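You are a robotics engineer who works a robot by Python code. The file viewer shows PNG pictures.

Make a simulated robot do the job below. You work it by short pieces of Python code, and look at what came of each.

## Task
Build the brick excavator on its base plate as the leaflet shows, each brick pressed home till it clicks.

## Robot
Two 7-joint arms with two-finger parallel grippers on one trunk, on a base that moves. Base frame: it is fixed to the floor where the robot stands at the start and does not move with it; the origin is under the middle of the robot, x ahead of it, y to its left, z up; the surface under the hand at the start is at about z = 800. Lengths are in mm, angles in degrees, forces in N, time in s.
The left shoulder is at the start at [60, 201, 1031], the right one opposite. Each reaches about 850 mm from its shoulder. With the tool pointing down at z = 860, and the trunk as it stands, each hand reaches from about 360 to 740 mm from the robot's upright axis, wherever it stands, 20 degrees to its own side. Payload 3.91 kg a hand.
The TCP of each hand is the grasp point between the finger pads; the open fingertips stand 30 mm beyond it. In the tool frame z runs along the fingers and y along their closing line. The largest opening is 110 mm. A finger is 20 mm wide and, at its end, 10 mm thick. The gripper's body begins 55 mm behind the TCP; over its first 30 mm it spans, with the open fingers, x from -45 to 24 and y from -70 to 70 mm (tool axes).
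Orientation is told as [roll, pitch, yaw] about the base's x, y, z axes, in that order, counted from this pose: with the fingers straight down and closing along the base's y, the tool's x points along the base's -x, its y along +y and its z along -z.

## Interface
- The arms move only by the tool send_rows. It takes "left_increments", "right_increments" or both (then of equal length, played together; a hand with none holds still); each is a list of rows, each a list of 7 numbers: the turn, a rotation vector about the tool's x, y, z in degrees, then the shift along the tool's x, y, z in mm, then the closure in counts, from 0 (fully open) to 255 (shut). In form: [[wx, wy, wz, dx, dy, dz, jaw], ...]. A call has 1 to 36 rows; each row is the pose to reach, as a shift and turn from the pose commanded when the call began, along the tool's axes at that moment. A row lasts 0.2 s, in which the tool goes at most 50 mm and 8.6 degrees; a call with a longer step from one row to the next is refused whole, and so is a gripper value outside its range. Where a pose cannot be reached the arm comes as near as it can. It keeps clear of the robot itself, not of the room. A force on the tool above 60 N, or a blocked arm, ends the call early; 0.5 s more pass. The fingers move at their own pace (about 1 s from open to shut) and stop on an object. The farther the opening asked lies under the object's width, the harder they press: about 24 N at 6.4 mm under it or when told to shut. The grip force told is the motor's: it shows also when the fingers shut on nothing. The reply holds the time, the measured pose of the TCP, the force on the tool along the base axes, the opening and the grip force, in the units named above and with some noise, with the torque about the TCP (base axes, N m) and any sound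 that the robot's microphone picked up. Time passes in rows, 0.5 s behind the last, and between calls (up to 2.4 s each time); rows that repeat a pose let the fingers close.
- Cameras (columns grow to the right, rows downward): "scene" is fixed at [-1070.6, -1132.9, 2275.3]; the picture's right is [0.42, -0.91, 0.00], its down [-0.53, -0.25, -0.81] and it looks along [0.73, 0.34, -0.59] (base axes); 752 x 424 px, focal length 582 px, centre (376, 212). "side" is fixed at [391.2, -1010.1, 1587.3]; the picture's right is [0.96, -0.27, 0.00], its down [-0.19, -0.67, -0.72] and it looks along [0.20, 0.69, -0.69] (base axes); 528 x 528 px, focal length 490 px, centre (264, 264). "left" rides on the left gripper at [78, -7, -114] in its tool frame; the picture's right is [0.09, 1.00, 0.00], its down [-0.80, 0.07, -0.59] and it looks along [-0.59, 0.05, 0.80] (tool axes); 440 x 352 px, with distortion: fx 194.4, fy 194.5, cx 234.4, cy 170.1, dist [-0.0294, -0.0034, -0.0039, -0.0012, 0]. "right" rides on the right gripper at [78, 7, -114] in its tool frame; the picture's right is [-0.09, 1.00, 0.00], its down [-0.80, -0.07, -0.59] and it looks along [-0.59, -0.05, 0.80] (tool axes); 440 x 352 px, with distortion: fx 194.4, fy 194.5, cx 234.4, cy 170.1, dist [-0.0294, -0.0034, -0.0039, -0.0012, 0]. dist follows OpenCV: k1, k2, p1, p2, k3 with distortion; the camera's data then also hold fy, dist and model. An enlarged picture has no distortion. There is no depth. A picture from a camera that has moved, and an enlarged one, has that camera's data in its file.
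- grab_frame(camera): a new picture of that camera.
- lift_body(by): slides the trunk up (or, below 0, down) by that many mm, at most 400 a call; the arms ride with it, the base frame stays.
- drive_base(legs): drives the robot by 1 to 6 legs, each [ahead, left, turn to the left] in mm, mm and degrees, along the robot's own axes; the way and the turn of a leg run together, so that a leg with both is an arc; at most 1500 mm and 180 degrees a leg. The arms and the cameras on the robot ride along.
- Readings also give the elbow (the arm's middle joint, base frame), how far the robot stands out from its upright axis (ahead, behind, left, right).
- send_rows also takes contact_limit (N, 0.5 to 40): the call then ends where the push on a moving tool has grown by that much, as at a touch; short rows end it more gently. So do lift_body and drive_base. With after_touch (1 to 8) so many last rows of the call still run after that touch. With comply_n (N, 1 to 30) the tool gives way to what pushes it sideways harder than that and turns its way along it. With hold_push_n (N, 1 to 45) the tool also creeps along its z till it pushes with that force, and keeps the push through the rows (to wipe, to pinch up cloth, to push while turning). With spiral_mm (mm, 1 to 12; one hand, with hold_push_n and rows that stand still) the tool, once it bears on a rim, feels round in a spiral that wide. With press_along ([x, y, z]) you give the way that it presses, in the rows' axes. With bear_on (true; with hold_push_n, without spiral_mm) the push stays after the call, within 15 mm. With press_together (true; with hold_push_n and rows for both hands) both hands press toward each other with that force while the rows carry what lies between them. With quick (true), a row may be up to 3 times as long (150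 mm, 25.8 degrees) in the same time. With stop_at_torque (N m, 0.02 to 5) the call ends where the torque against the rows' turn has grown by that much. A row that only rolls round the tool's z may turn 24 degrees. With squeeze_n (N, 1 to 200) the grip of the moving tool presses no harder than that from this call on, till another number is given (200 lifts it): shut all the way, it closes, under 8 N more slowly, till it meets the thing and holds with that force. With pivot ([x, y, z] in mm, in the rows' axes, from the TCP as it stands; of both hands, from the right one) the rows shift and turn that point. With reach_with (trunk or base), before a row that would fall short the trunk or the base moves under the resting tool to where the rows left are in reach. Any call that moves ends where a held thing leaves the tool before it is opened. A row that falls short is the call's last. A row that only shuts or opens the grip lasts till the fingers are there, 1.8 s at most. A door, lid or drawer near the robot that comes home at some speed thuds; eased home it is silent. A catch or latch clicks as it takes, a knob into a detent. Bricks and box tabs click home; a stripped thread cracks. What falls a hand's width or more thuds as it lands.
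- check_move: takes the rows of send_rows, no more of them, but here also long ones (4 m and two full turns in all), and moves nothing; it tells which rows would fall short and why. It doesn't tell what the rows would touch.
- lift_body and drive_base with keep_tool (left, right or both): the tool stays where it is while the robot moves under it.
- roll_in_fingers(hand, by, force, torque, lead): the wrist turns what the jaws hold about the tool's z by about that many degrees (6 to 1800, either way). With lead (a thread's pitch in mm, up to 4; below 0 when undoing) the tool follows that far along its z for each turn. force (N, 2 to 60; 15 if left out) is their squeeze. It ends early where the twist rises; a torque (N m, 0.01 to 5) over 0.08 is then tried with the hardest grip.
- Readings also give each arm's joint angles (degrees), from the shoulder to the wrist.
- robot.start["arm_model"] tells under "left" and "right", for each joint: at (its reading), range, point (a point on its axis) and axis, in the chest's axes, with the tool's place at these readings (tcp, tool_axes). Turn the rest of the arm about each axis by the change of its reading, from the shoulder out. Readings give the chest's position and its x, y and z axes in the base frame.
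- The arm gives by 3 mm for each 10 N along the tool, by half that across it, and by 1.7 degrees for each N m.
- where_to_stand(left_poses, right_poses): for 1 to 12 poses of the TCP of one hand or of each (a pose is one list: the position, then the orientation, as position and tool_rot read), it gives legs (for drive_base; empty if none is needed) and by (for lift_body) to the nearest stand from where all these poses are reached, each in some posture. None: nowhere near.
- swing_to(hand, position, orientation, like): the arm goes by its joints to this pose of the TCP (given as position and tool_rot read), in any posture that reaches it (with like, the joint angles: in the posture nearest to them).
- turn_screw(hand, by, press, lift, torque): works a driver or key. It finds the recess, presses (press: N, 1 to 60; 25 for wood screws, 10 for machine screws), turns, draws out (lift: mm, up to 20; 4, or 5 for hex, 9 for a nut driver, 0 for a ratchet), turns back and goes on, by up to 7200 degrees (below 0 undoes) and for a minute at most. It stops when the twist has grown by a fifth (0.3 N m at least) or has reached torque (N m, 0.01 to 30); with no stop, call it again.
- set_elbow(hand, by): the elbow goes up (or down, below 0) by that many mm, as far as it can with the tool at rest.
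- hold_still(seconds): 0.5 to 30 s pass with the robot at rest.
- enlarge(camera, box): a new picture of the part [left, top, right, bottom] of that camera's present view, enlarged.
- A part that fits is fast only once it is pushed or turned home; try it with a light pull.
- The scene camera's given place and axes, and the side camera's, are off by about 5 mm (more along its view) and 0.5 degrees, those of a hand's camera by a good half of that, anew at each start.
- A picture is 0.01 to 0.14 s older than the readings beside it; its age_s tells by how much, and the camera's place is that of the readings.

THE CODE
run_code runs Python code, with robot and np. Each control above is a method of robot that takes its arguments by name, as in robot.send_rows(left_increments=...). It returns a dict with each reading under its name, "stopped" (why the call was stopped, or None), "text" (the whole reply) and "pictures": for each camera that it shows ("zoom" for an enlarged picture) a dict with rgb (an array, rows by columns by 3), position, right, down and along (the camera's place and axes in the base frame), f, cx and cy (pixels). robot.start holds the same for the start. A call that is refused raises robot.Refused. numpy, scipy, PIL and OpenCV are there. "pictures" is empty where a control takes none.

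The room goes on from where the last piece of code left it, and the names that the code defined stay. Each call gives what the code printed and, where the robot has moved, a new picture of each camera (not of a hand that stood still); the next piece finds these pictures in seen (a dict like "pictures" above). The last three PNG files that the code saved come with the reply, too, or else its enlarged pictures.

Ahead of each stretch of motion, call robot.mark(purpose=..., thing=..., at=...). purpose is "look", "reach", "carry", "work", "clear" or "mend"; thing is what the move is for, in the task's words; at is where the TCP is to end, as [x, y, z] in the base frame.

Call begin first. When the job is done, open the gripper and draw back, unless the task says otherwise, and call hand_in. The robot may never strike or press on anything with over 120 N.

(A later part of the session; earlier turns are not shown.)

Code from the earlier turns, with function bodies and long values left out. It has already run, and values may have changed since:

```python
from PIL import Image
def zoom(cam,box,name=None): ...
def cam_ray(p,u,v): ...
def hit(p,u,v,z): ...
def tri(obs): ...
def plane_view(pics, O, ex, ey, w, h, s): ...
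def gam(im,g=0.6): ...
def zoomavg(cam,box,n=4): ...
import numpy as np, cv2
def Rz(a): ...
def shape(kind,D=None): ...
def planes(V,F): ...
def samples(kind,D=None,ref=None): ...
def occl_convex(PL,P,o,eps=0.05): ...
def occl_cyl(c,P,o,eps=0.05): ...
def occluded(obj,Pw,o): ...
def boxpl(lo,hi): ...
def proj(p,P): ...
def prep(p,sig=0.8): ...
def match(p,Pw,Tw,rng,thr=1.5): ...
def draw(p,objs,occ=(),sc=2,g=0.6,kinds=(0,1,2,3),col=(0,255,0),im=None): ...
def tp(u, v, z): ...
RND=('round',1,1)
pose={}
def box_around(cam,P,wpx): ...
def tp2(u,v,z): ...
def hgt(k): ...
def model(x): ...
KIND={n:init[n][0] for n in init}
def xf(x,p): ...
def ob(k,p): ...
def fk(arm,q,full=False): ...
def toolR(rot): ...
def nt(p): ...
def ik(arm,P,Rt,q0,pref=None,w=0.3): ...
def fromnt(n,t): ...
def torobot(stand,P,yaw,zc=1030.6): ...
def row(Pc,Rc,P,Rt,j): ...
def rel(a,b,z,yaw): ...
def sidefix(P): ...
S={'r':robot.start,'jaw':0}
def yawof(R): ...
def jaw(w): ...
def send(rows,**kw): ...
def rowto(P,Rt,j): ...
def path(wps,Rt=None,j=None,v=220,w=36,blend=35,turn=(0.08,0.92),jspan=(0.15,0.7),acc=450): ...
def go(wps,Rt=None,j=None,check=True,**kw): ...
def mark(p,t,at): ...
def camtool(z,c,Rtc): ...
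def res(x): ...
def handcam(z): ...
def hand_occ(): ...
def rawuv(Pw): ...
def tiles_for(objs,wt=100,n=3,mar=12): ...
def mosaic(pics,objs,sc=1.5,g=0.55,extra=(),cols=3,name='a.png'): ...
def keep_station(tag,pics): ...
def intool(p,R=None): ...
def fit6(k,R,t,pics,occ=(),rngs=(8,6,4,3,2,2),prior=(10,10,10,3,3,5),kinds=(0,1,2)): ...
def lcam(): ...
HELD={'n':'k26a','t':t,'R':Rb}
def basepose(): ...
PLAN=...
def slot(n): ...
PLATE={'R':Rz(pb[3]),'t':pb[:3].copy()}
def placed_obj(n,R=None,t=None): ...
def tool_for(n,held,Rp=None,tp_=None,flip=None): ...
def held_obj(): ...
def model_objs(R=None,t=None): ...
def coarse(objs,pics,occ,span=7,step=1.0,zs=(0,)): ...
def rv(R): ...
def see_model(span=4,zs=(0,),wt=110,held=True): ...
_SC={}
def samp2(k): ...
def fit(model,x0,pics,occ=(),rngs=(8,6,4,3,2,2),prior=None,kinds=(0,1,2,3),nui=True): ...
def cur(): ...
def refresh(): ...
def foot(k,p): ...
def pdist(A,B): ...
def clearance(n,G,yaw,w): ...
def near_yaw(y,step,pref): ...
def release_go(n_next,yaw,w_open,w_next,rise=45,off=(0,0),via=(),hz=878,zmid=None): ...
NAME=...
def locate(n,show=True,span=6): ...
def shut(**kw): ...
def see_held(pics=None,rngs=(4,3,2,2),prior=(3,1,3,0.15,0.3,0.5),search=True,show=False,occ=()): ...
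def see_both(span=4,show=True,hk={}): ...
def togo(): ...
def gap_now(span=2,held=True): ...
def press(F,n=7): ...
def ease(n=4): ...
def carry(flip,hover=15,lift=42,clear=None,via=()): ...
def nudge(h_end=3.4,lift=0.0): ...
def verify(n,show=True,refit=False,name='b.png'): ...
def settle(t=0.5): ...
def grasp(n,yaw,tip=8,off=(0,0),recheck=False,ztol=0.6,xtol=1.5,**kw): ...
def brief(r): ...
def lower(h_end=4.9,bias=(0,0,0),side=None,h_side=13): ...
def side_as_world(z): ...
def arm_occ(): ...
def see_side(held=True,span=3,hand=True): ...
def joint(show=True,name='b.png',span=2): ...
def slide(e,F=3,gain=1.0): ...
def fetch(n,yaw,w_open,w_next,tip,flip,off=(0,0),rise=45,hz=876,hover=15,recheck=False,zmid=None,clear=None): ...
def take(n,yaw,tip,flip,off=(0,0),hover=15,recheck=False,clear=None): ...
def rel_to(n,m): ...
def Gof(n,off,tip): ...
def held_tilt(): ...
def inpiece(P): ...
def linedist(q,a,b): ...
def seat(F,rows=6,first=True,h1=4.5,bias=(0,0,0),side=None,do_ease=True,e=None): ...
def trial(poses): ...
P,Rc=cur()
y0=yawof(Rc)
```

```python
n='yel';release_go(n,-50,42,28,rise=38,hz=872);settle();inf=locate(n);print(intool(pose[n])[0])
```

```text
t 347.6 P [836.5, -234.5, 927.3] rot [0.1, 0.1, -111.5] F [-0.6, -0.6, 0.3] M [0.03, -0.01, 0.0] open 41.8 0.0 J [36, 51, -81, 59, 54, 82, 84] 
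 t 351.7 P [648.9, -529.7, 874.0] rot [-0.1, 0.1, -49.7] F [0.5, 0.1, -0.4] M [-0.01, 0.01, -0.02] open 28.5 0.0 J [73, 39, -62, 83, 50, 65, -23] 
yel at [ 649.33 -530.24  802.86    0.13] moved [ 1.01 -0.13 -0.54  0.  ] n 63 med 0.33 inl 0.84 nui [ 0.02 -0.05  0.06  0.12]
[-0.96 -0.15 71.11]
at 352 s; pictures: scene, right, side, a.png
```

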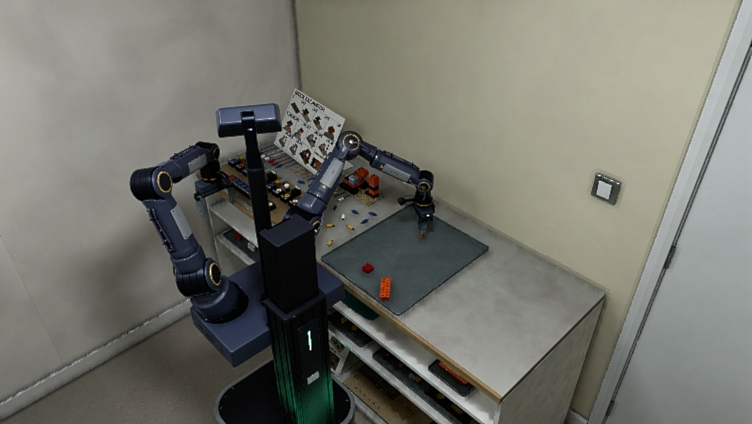

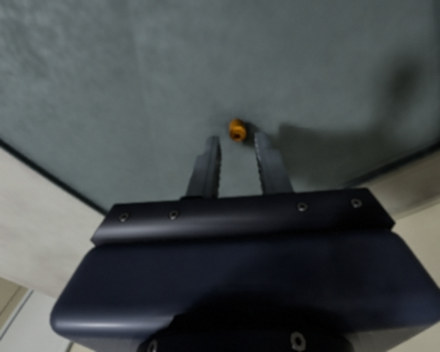

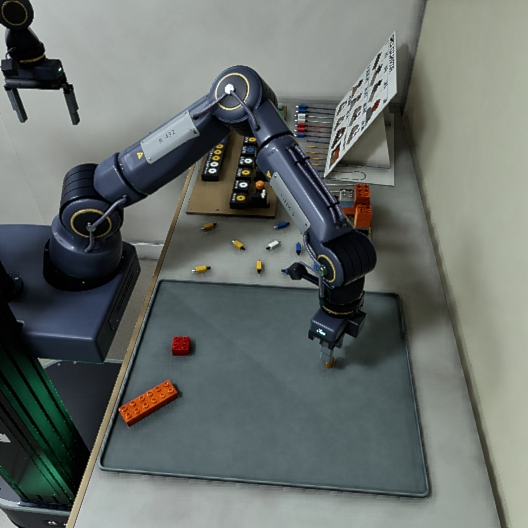

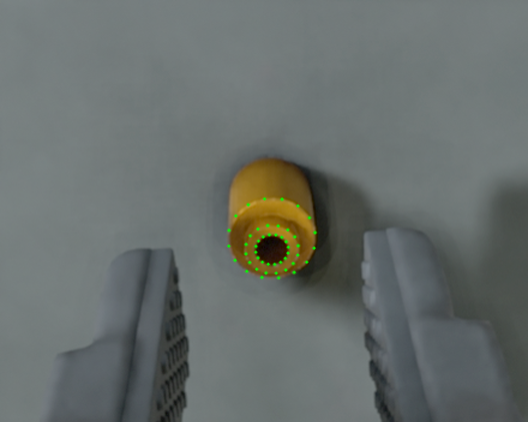

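```python
_samples_old=samples
def samples(kind,D=None,ref=None):
    if kind[0]!='round': return _samples_old(kind,D)
    V,F,cyl=shape(kind,D);P=[];T=[];K=[]
    for x,y,z0,z1,r,ri in cyl:
        for rr,zz,k in ((r,z1,1),(ri,z1,2),(r,z0,4 if z0<1 else 5)):
            if rr==0: continue
            m=48 if rr>6 else 24
            for an in np.arange(m)*2*np.pi/m: P.append((x+rr*np.cos(an),y+rr*np.sin(an),zz));T.append((-np.sin(an),np.cos(an),0));K.append(k)
    return np.array(P),np.array(T),np.array(K)
_SC.pop(RND,None)
_tool_for=tool_for
def tool_for(n,held,Rp=None,tp_=None,flip=None):
    if KIND[n][0]!='round': return _tool_for(n,held,Rp,tp_,flip)
    Rt=toolR([0,0,flip]);return placed_obj(n)[2]-Rt@held['t'],Rt
pose['yel'][3]=-50;locate('yel',show=False,span=1);pose['yel'][3]=-50
grasp('yel',-50,tip=8.3);print(S['r']['right_opening'])
see_held(show=True,prior=(2,1,1.0,0.2,0.5,0.01))
if 13<S['r']['right_opening']<17:
    carry(-50,hover=16);settle();see_held(search=False,prior=(2,1,0.7,0.2,0.5,0.01));see_model(span=4,zs=(-2,0,2));joint(span=0);togo()
```

```text
yel at [ 649.58 -530.47  801.99  -50.  ] moved [ 0.26 -0.23 -0.86  0.  ] n 120 med 0.45 inl 0.82 nui [ 0.02 -0.03  0.07  0.26]
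 t 353.7 P [648.1, -532.6, 839.6] rot [-0.1, 0.2, -50.4] F [-0.1, 0.1, 0.3] M [-0.01, -0.03, 0.0] open 28.5 0.1 J [75, 43, -60, 83, 54, 63, -24] 
 t 354.4 P [647.8, -532.1, 839.7] rot [-0.1, 0.2, -50.4] F [0.5, 0.1, -0.4] M [0.02, 0.02, 0.01] open 14.3 23.7 J [74, 43, -60, 83, 54, 63, -24] 
14.3
held [-0.76 -0.1  38.37] shift [-0.76 -0.1   0.07] tilt [-0.01 -0.08 -0.  ] n 93 med 0.43 inl 0.78 nui [ 0.09 -0.01  0.07  0.42]
 t 358.6 P [838.8, -119.8, 928.1] rot [-0.1, 0.1, -50.4] F [-0.1, 0.0, 0.3] M [-0.01, 0.04, 0.04] open 14.3 24.1 J [26, 51, -72, 56, 44, 80, 39] 
held [-0.83 -0.14 38.33] shift [-0.07 -0.04 -0.04] tilt [-0.01  0.56 -0.  ] n 94 med 0.41 inl 0.84 nui [ 0.03  0.04  0.57 -0.02]
plate [ 844.84 -167.44  797.33] shift [-0.26 -0.74 -1.54] rpy [  -0.15   -0.02 -111.42] n 3343 med 0.5 givencam [  78.66    6.97 -112.89]
plate [ 844.84 -167.45  797.3 ] shift [ 0.   -0.02 -0.03] rpy [  -0.15   -0.03 -111.42] n 3404 med 0.48 givencam [  78.66    6.97 -112.89]
JOINT piece minus slot [-1.65  0.31 15.34] turn [ -0.63   0.15 -28.88] held [-0.57 -0.14 37.97] d [ 0.26  0.   -0.36] inl 0.88 side inl 0.92
to go [-0.47 -1.66 15.35] [-0.11 -0.05  0.  ]
at 359 s; pictures: scene, right, side, b.png
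```

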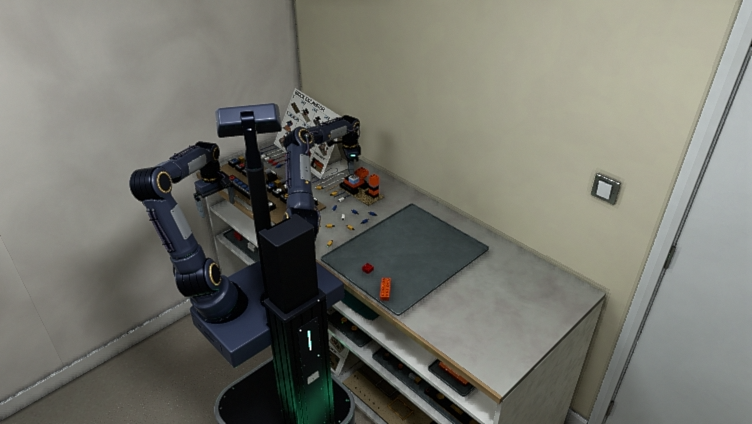

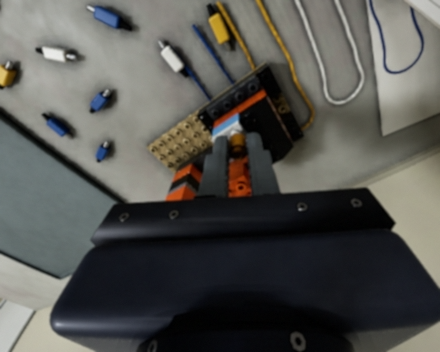

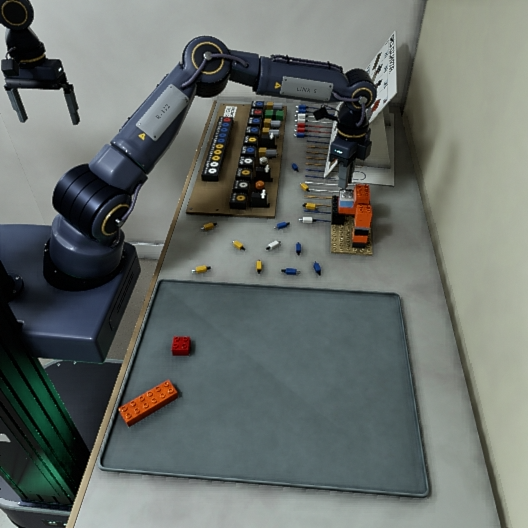

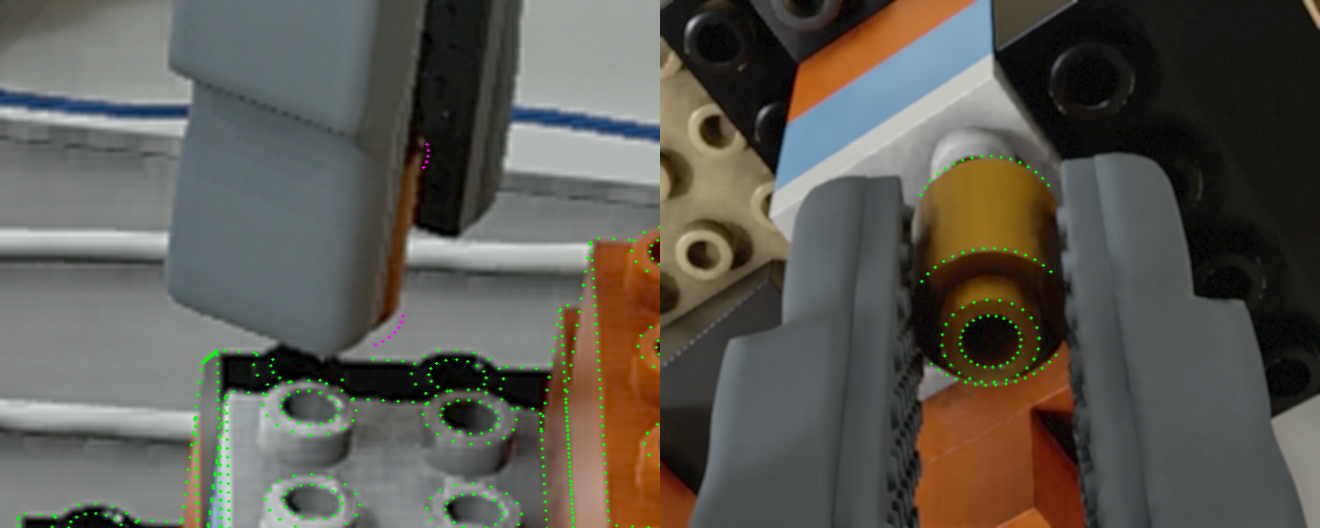

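```python
sp=see_side(span=0);o=held_obj();hp=tiles_for([o],wt=74,mar=7,n=6);ray=o[2]+[0,0,12]-hp[0]['position'];ray/=np.linalg.norm(ray);P,Rt=cur();res_=[]
for s in (0,-1,-2,-3):
    o2,inf=fit6(RND,Rt@HELD['Rn'],o[2]+s*ray,hp+[sp,dict(sp),dict(sp)],occ=model_objs(),rngs=(3,2,2,1.5),prior=(2,2,2,0.2,0.6,0.01),kinds=(0,1,2,4));t,Rb=intool(o2[2],o2[1]);print(s,t,rv(Rb@HELD['Rn'].T),inf['n'],round(inf['inl'],2),round(inf['med'],2),inf['nui']);res_.append((inf['inl']*inf['n'],t,Rb))
_,t,Rb=max(res_,key=lambda a:a[0]);HELD.update(t=t,R=Rb);o2=held_obj()
u,v=proj(sp,o2[2]+[0,0,5]);im=draw(sp,[o2],sc=5,col=(255,0,255),kinds=(1,2,4));u=int(u*5-330);v=int(v*5-264)
Image.fromarray(np.hstack([im[v:v+528,u:u+660],cv2.resize(draw(hp[0],[o2],sc=1.5,kinds=(1,2,4)),(660,528))])).save('a.png');togo()
```

```text
0 [-0.64 -0.08 37.97] [ 0.03 -0.09  0.  ] 115 0.83 0.34 [-0.04 -0.    0.33  0.29]
-1 [-0.63 -0.1  37.96] [ 0.03 -0.07  0.  ] 115 0.86 0.37 [-0.02  0.    0.33  0.28]
-2 [ 0.14 -0.05 36.96] [ 0.01  0.19 -0.  ] 81 0.84 0.42 [-0.05 -0.02  0.27  0.34]
-3 [ 0.58 -0.03 36.29] [ 0.01  0.26 -0.  ] 81 0.83 0.42 [-0.06 -0.03  0.32  0.33]
to go [-0.41 -1.7  15.36] [-0.11 -0.05  0.  ]
at 359 s; pictures: a.png
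```

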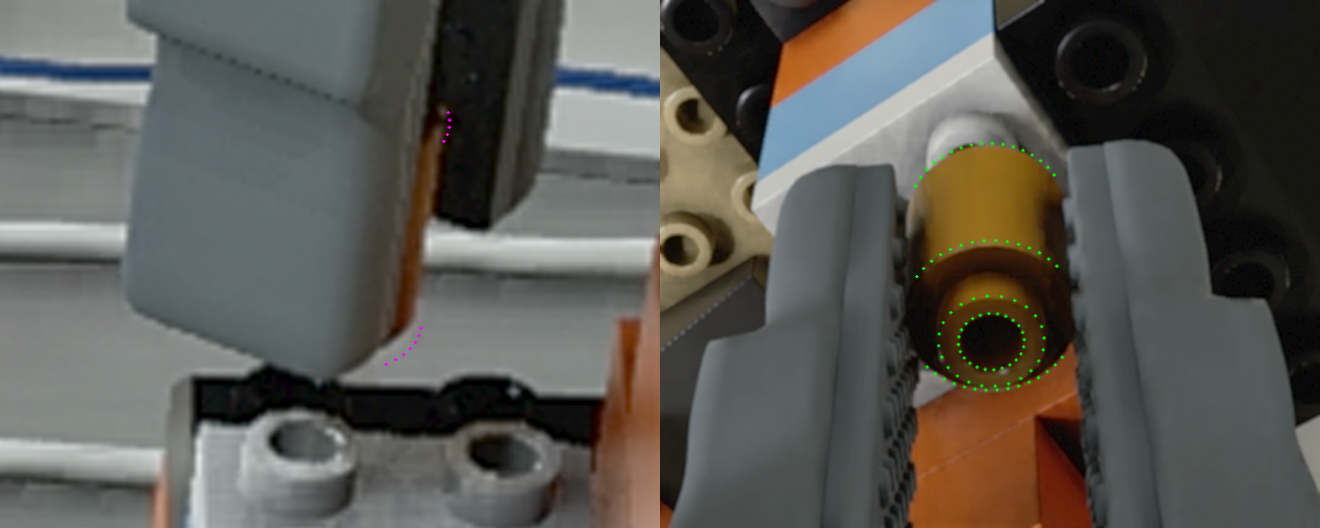

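```python
import inspect
print(HELD)
print(cur())
```

```text
{'n': 'yel', 't': array([-0.63, -0.1 , 37.96]), 'R': array([[-1., -0.,  0.],
       [ 0.,  1.,  0.],
       [-0.,  0., -1.]]), 'Rn': array([[-1.,  0.,  0.],
       [-0.,  1.,  0.],
       [ 0.,  0., -1.]])}
(array([ 838.05, -119.54,  927.45]), array([[-0.64,  0.77, -0.  ],
       [ 0.77,  0.64, -0.  ],
       [ 0.  , -0.  , -1.  ]]))
at 359 s; pictures: none, as the robot has not moved
```

```python
HELD.update(t=np.array([0.45,-0.04,36.5]),R=HELD['Rn'].copy())
pics=see_model(span=2);sp=see_side();o=held_obj();oth=model_objs()
kinds=(0,1,2,4)
u,v=proj(sp,o[2]+[0,0,0]);im=draw(sp,[o],occ=oth,sc=4,col=(255,0,255),kinds=kinds);im=draw(sp,oth,occ=[o],sc=4,im=im)
u=int(np.clip(u*4-330,0,im.shape[1]-660));v=int(np.clip(v*4-264,0,im.shape[0]-528))
hp=tiles_for([o],wt=80,mar=7,n=4)
Image.fromarray(np.hstack([im[v:v+528,u:u+660],cv2.resize(draw(hp[0],[o],occ=oth,sc=1.5,kinds=kinds),(660,528))])).save('b.png')
togo()
k,R,t=placed_obj('yel');print(t,PLATE['R'].T@(o[2]-t))
z=robot.grab_frame(camera='right')['pictures']['right'];Image.fromarray(cv2.resize(z['rgb'],None,fx=2,fy=2,interpolation=cv2.INTER_CUBIC)).save('c.png')
```

```text
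plate [ 844.84 -167.45  797.28] shift [-0.    0.   -0.02] rpy [  -0.16   -0.02 -111.42] n 3383 med 0.5 givencam [  78.66    6.97 -112.89]
to go [-1.51 -1.75 16.82] [-0.11 -0.05  0.  ]
[ 837.32 -121.5   874.14] [-2.23 -0.56 16.82]
at 359 s; pictures: b.png, c.png
```

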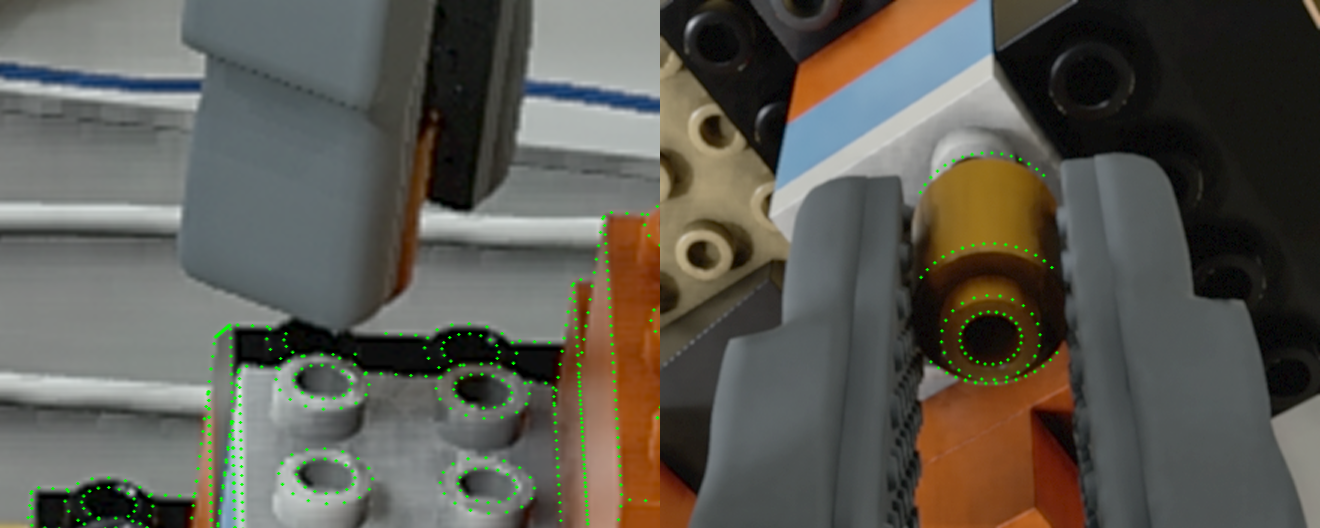

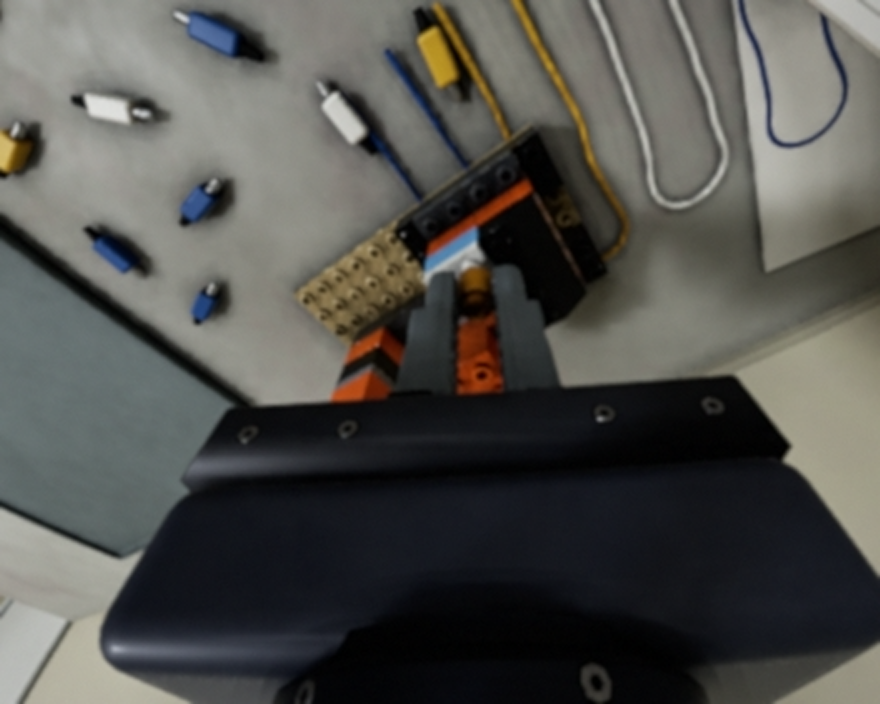

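```python
r=lower(4.9);settle();print(S['r']['right_mean force'])
def look_yel(name='b.png'):
    pics=see_model(span=2);sp=see_side();o=held_obj();oth=model_objs();kinds=(0,1,2,4)
    u,v=proj(sp,o[2]+[0,0,0]);im=draw(sp,[o],occ=oth,sc=4,col=(255,0,255),kinds=kinds);im=draw(sp,oth,occ=[o],sc=4,im=im)
    u=int(np.clip(u*4-330,0,im.shape[1]-660));v=int(np.clip(v*4-264,0,im.shape[0]-528))
    hp=tiles_for([o],wt=80,mar=7,n=4)
    im2=draw(hp[0],[o],occ=oth,sc=1.5,kinds=kinds,col=(255,0,255));im2=draw(hp[0],oth,occ=[o],sc=1.5,im=im2)
    Image.fromarray(np.hstack([im[v:v+528,u:u+660],cv2.resize(im2,(660,528))])).save(name)
    k,R,t=placed_obj('yel');e=PLATE['R'].T@(o[2]-t);print('e',e);togo();return e
e=look_yel()
```

```text
t 360.2 P [836.7, -123.5, 916.4] rot [-0.1, -0.1, -50.3] F [0.5, -0.5, 0.6] M [-0.05, 0.0, 0.0] open 14.3 23.9 J [27, 51, -71, 57, 45, 78, 39] 
[-0.24, -0.46, 1.84]
plate [ 845.7  -167.49  798.07] shift [ 0.86 -0.04  0.79] rpy [  -0.08   -0.01 -111.37] n 3014 med 0.48 givencam [  77.97    7.77 -112.83]
e [ 0.98 -0.64  4.41]
to go [-0.09  1.1   4.41] [-0.1   0.02 -0.  ]
at 361 s; pictures: scene, right, side, b.png
```

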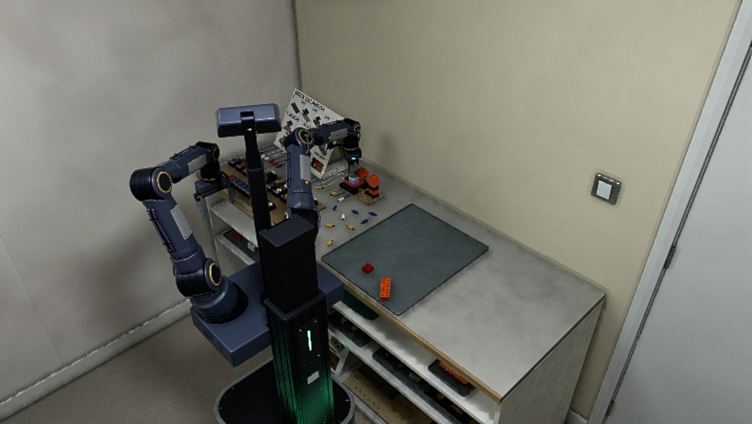

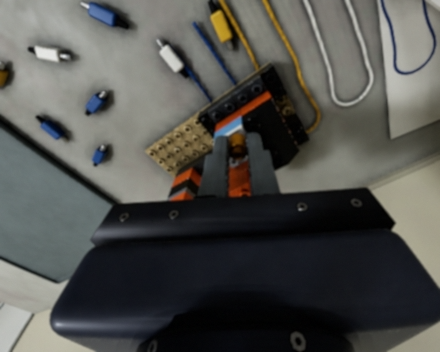

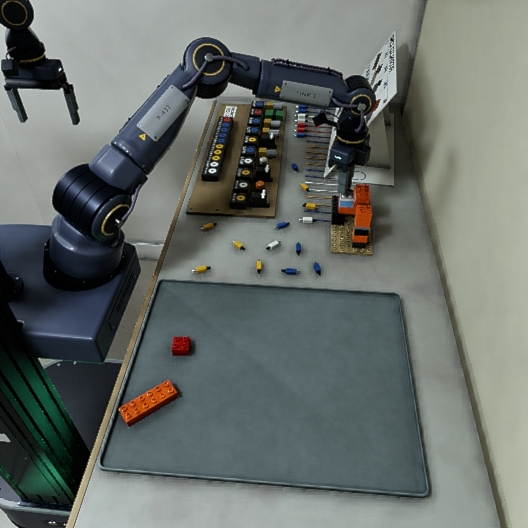

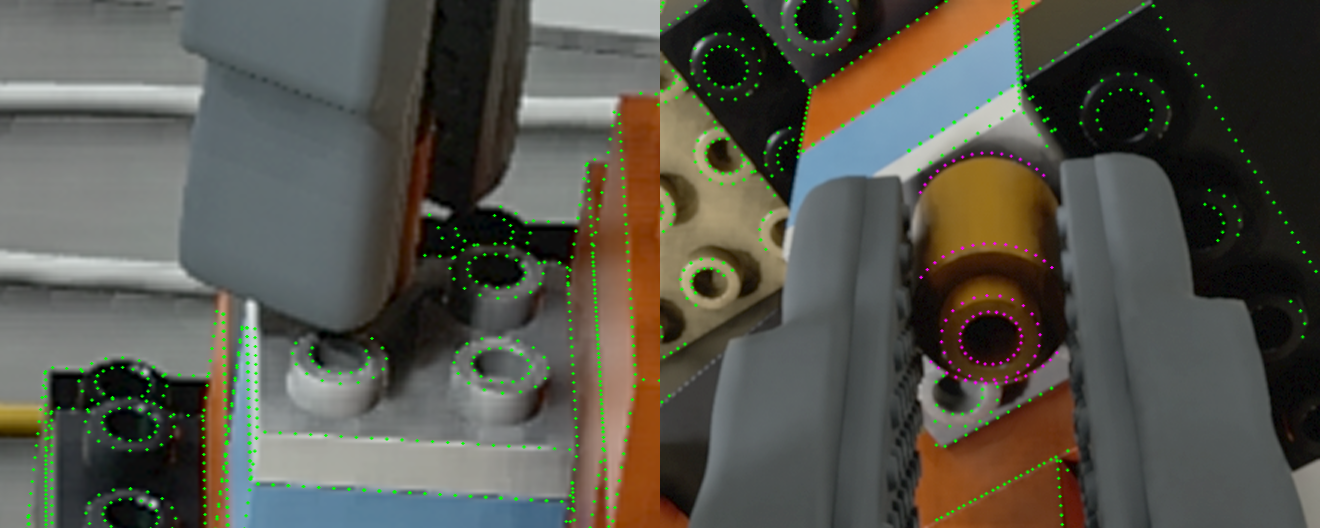

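```python
r=slide(e,F=2.5);print(r['text'][:200] if 'click' in r['text'] else 'no sound');e=look_yel()
```

```text
t 361.7 P [836.1, -122.5, 916.2] rot [-0.1, 0.0, -50.3] F [-0.1, -0.3, 1.3] M [0.0, 0.01, 0.03] open 14.3 23.4 J [27, 51, -71, 57, 45, 78, 39] 
no sound
plate [ 844.05 -166.87  798.26] shift [-1.65  0.62  0.19] rpy [  -0.08   -0.   -111.37] n 3107 med 0.48 givencam [  78.35    7.84 -113.21]
e [ 0.32 -0.12  4.45]
to go [0.08 0.3  4.45] [-0.07 -0.04  0.  ]
at 362 s; pictures: scene, side, b.png
```

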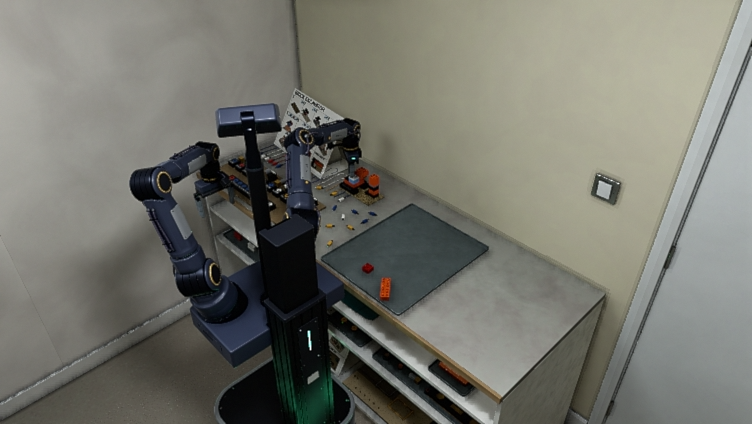

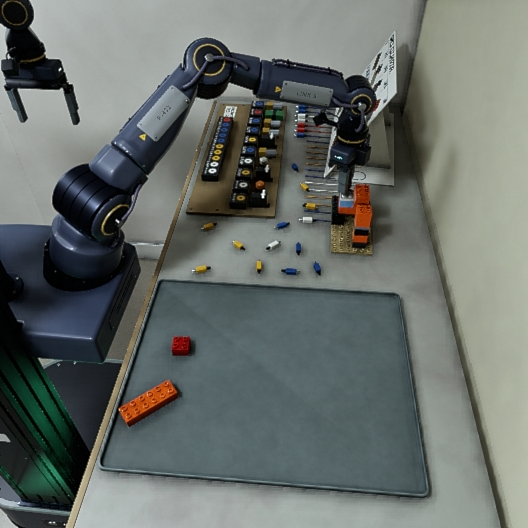

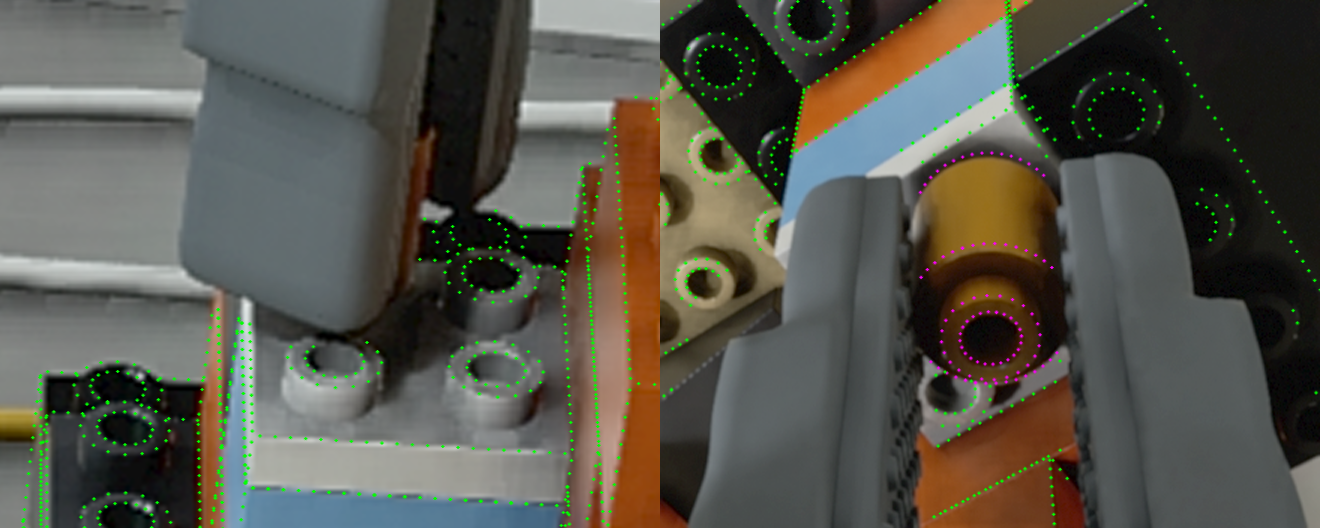

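```python
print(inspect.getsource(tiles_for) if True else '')
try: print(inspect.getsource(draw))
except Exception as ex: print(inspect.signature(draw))
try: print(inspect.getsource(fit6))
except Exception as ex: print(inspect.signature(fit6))
o=held_obj();u,v=proj(robot.grab_frame(camera='right')['pictures']['right'],o[2]+[0,0,12]);print(u,v)
z=zoomavg('right',[214,118,262,166],8)
print(z['rgb'].shape)
im=gam(z['rgb'],0.6) if True else z['rgb']
Image.fromarray(cv2.resize(im,None,fx=2,fy=2,interpolation=cv2.INTER_CUBIC)).save('b.png')
Image.fromarray(draw(z,[o],sc=2,kinds=(0,1,2,4),col=(255,0,255))).save('c.png')
```

```text
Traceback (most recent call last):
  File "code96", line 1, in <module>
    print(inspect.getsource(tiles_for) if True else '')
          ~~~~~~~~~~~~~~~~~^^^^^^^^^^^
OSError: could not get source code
at 362 s; pictures: none, as the robot has not moved
```

```python
o=held_obj();u,v=proj(robot.grab_frame(camera='right')['pictures']['right'],o[2]+[0,0,12]);print(u,v)
z=zoomavg('right',[208,120,268,168],8)
print(z['rgb'].shape)
im=gam(z['rgb'],0.6)
Image.fromarray(cv2.resize(im,None,fx=2.4,fy=2.4,interpolation=cv2.INTER_CUBIC)).save('b.png')
Image.fromarray(draw(z,[o],sc=2.4,kinds=(0,1,2,4),col=(255,0,255))).save('c.png')
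```

```text
233.50304174947593 146.94160332856165
(351, 440, 3)
at 362 s; pictures: b.png, c.png
```

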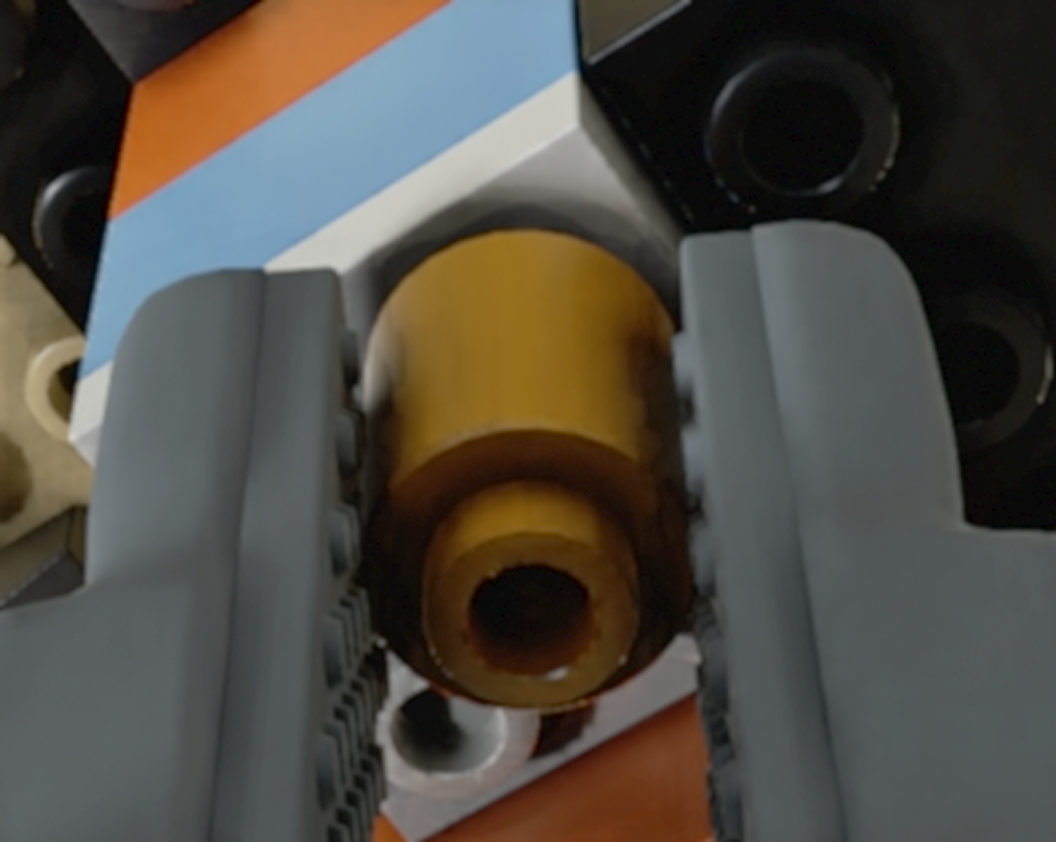

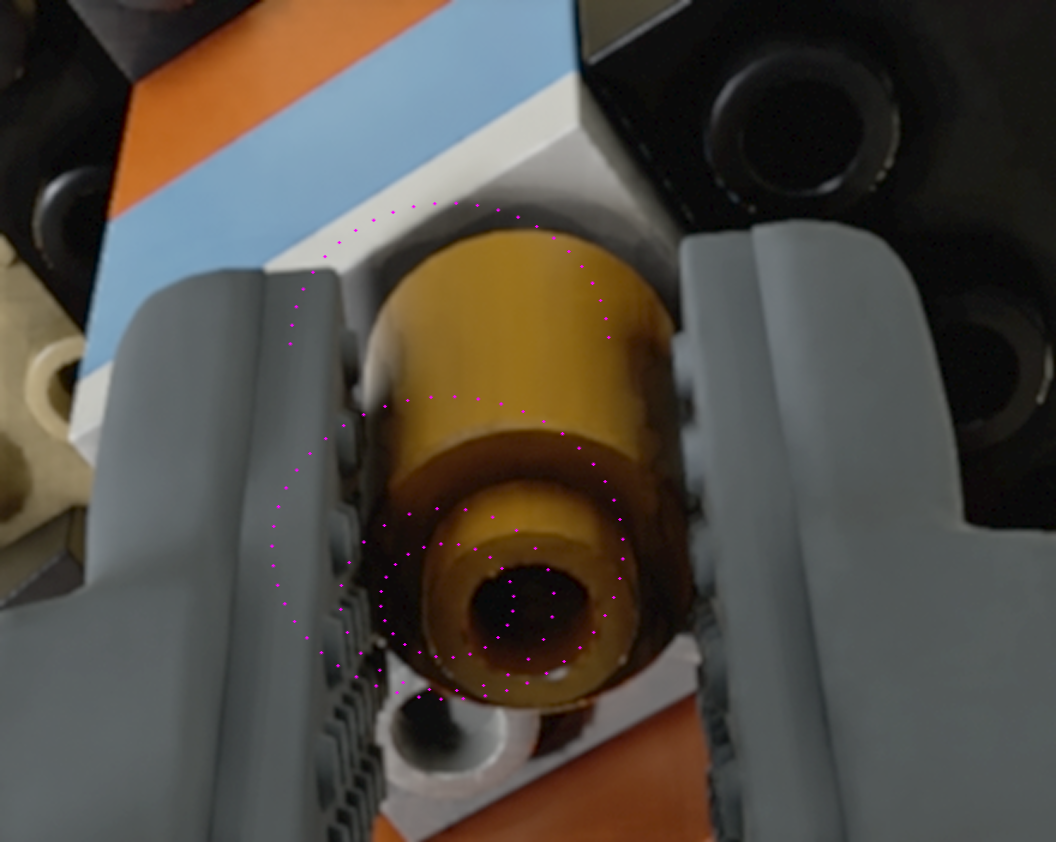

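```python
o=held_obj();hp=tiles_for([o],wt=60,mar=5,n=8);print(len(hp),[p['rgb'].shape for p in hp],hp[0]['f'])
z=hp[0];sc=2.4
Image.fromarray(draw(z,[o],sc=sc,kinds=(0,1,2,4),col=(255,0,255))).save('c.png')
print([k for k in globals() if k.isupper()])
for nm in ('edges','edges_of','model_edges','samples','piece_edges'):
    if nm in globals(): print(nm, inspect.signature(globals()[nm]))
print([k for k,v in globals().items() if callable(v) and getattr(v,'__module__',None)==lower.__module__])
```

```text
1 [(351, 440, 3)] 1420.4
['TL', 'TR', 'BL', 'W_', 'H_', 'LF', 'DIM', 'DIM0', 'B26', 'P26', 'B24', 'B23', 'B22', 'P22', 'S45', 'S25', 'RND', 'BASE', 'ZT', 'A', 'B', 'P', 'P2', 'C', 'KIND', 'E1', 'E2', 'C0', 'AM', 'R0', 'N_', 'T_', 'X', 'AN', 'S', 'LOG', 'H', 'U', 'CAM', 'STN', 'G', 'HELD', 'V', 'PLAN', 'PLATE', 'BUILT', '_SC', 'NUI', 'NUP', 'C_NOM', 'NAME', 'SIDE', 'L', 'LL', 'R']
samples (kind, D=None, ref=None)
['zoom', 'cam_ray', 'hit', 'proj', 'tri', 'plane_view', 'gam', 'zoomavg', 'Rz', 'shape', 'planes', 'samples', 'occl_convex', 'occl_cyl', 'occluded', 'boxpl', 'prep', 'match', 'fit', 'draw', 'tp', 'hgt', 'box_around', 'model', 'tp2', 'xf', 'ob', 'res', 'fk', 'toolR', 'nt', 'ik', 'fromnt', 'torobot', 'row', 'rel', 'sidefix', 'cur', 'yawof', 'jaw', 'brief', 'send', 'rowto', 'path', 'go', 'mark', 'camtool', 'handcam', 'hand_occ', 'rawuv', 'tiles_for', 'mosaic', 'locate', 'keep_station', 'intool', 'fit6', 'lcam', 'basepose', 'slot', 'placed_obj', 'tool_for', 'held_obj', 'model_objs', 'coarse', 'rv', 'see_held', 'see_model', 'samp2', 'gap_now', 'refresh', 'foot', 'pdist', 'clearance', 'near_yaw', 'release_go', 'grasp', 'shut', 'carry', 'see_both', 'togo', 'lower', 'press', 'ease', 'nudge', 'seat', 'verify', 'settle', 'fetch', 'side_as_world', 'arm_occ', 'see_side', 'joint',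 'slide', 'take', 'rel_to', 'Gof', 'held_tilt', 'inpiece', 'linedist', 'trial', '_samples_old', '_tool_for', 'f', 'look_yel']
at 362 s; pictures: c.png
```

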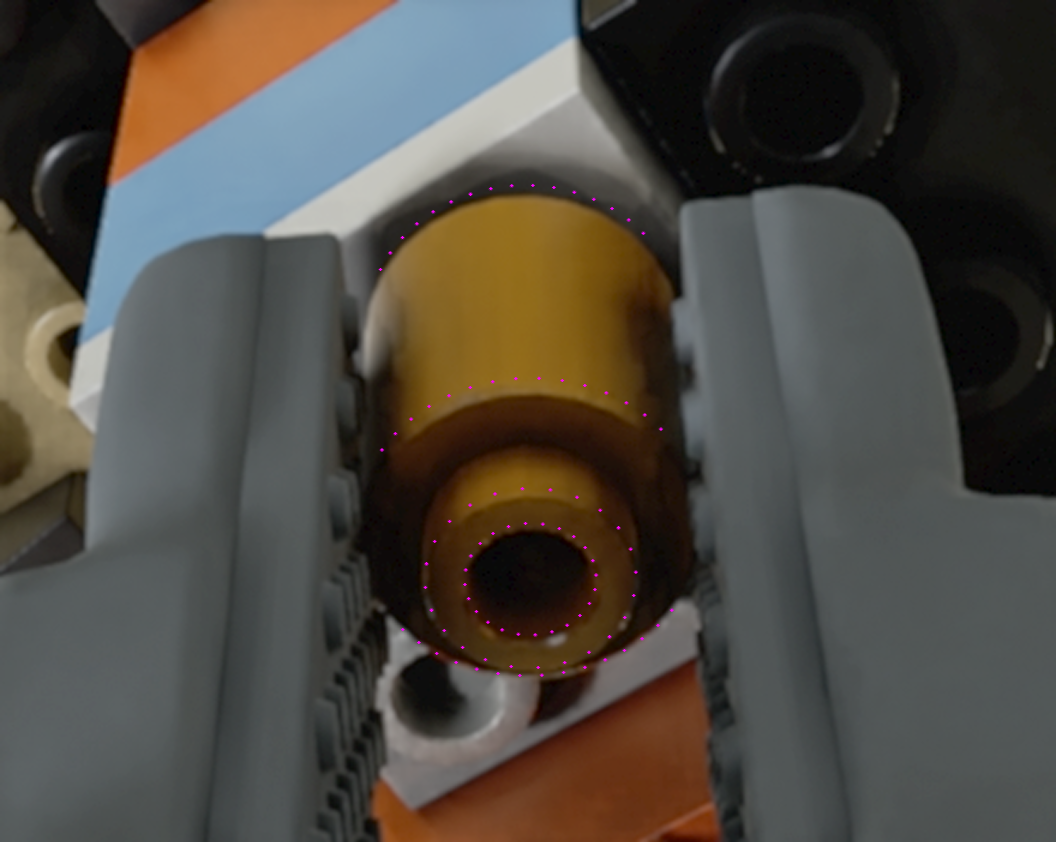

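```python
HELD.update(t=np.array([-0.1,-0.04,36.9]))
e=look_yel();r=slide(e,F=3,gain=1.15);print('click' in r['text']);e=look_yel()
```

```text
plate [ 844.06 -166.9   798.27] shift [ 0.01 -0.03  0.01] rpy [  -0.05   -0.01 -111.37] n 3055 med 0.48 givencam [  78.35    7.84 -113.21]
e [0.57 0.38 4.06]
to go [0.64 0.27 4.06] [-0.07 -0.04  0.  ]
 t 362.7 P [837.8, -121.3, 913.9] rot [-0.2, -0.1, -50.3] F [0.4, -0.6, 1.8] M [-0.04, 0.04, -0.01] open 14.3 24.3 J [27, 51, -71, 57, 45, 78, 39] 
False
plate [ 844.96 -167.21  797.94] shift [ 0.91 -0.32 -0.33] rpy [  -0.06   -0.07 -111.32] n 2998 med 0.5 givencam [  78.46    6.94 -113.93]
e [-0.27  0.16  2.89]
to go [-0.03 -0.41  2.89] [-0.15  0.08 -0.  ]
at 363 s; pictures: scene, side, b.png
```

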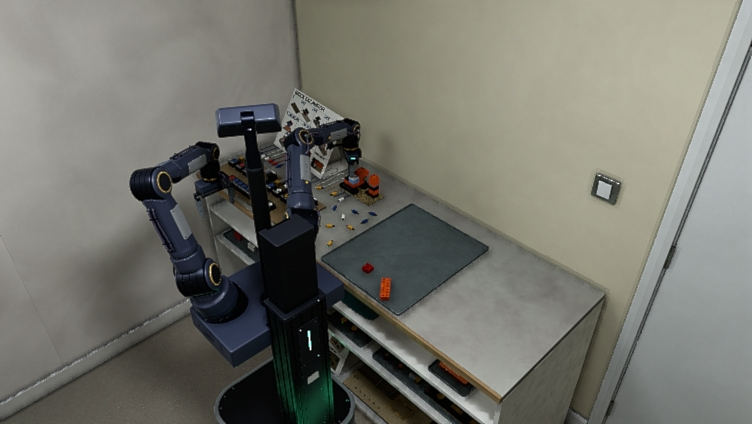

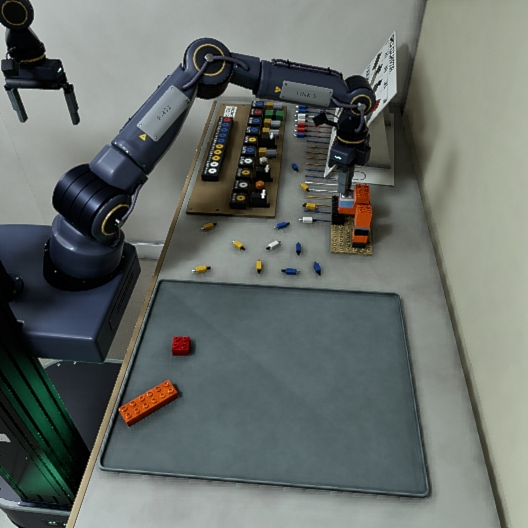

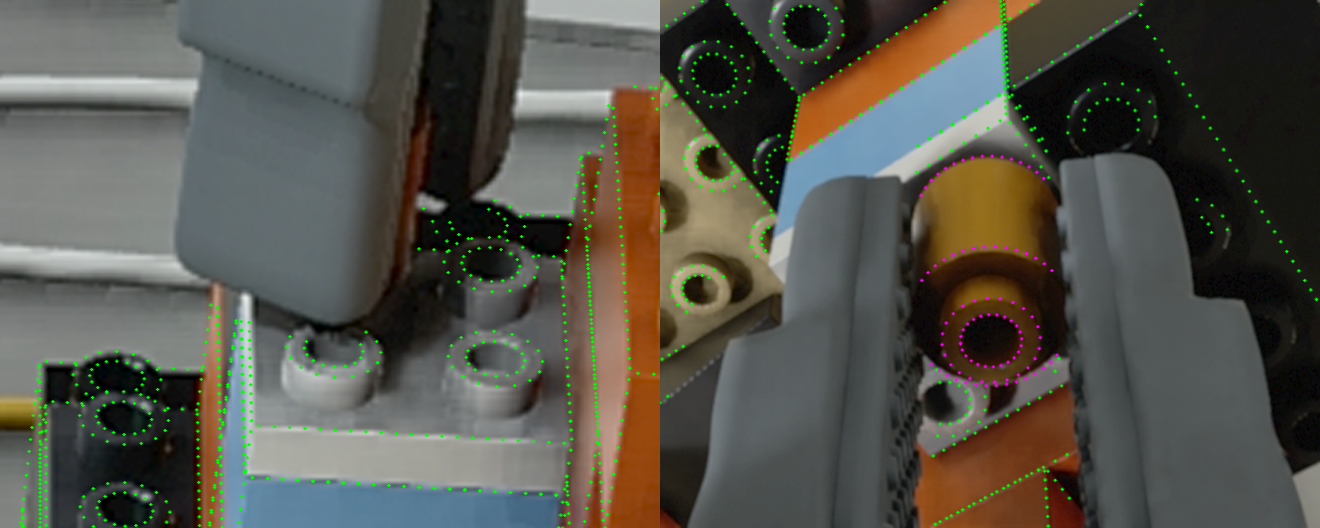

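```python
mark('work',NAME['yel'],cur()[0]-[0,0,2.9])
c=press(11,6);print('clicks',c)
if c: ease(3)
e=look_yel()
```

```text
t 364.1 P [838.4, -122.7, 910.7] rot [-0.1, -0.1, -50.3] F [-1.4, -0.4, 11.6] M [0.01, 0.1, -0.04] open 14.3 24.1 J [27, 52, -71, 57, 45, 77, 39] 
   > heard: click
clicks 1
 t 364.9 P [838.7, -122.7, 910.7] rot [-0.2, 0.0, -50.3] F [-1.3, -0.2, 1.0] M [0.0, 0.03, 0.01] open 14.3 23.8 J [27, 52, -71, 57, 45, 78, 39] 
plate [ 846.12 -167.97  798.11] shift [ 1.15 -0.75  0.17] rpy [  -0.01   -0.   -111.35] n 2912 med 0.48 givencam [  78.77    7.31 -114.21]
e [-0.29  0.18 -0.22]
to go [ 0.02 -0.39 -0.22] [-0.08 -0.    0.  ]
at 365 s; pictures: scene, right, side, b.png
```

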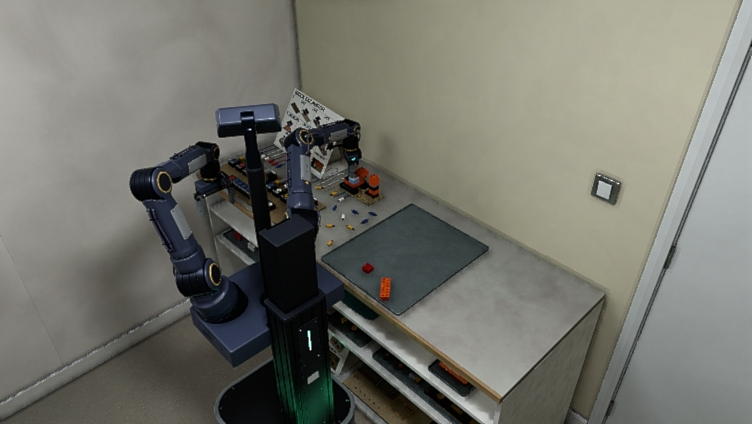

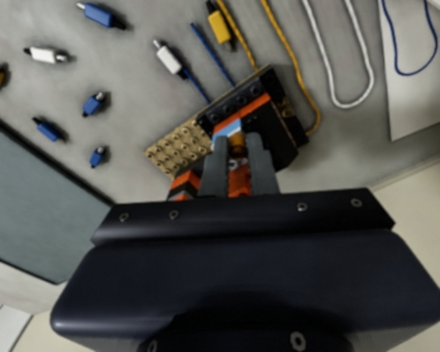

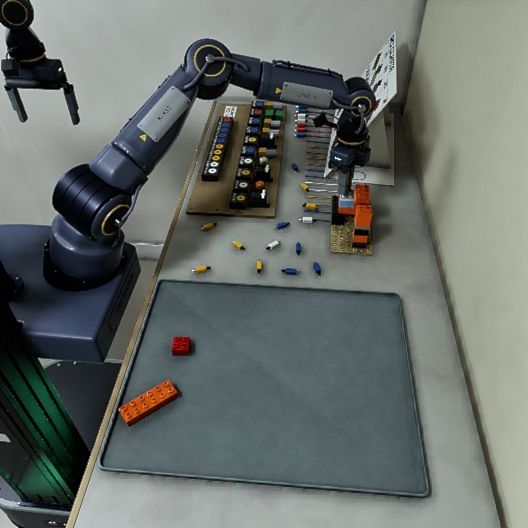

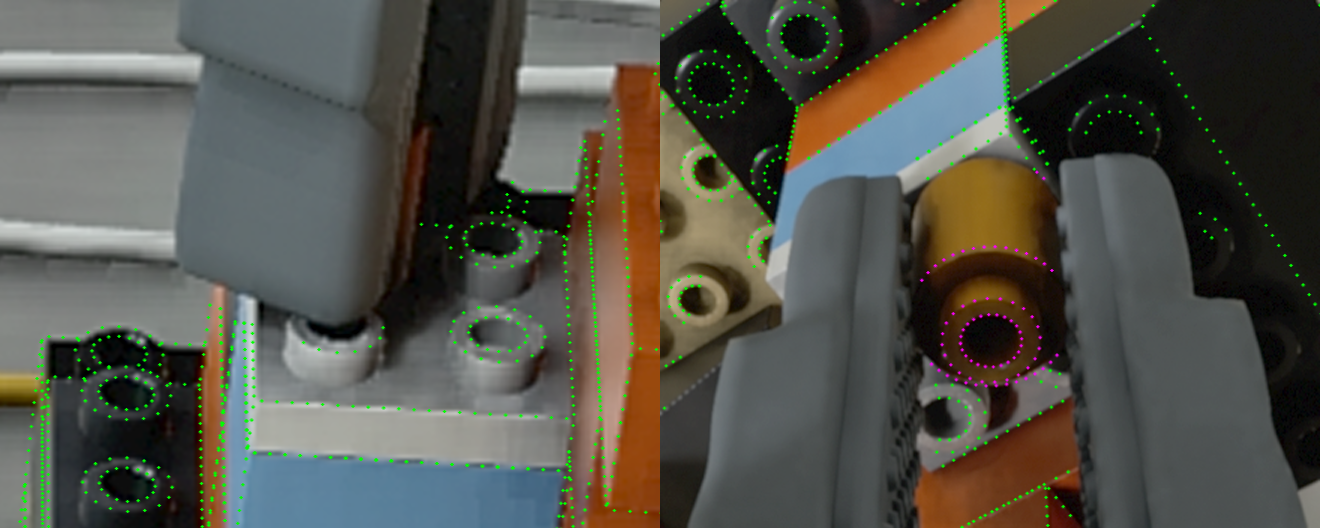

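```python
print(pose['o26'],PLAN['o26'],PLAN['o22b'],PLAN['o22d'],PLAN['o23b'],PLAN['o23a'],PLAN['grey'],PLAN['k22'],PLAN['o22c'],PLAN['s25'])
print(placed_obj('o26'))
z=zoomavg('side',[100,360,200,440]);Image.fromarray(gam(z['rgb'],0.8)).save('b.png')
z=zoomavg('side',[315,165,400,260]);Image.fromarray(gam(z['rgb'],0.7)).save('c.png')
```

```text
[ 314.9  -524.84  802.     20.59] (7.5, 3.5, 16, 0) (9.5, 3.5, 13, 0) (9.5, 3.5, 10, 0) (5, 3.5, 13, 0) (4, 3.5, 10, 0) (9.5, 3.5, 9, 0) (9.5, 3.5, 6, 0) (9.5, 3.5, 3, 0) (8.5, 3.5, 0, 0)
(('brick', 6, 2), array([[-0.36,  0.93,  0.  ],
       [-0.93, -0.36, -0.  ],
       [ 0.  , -0.  ,  1.  ]]), array([ 849.38, -203.6 ,  906.91]))
at 365 s; pictures: b.png, c.png
```

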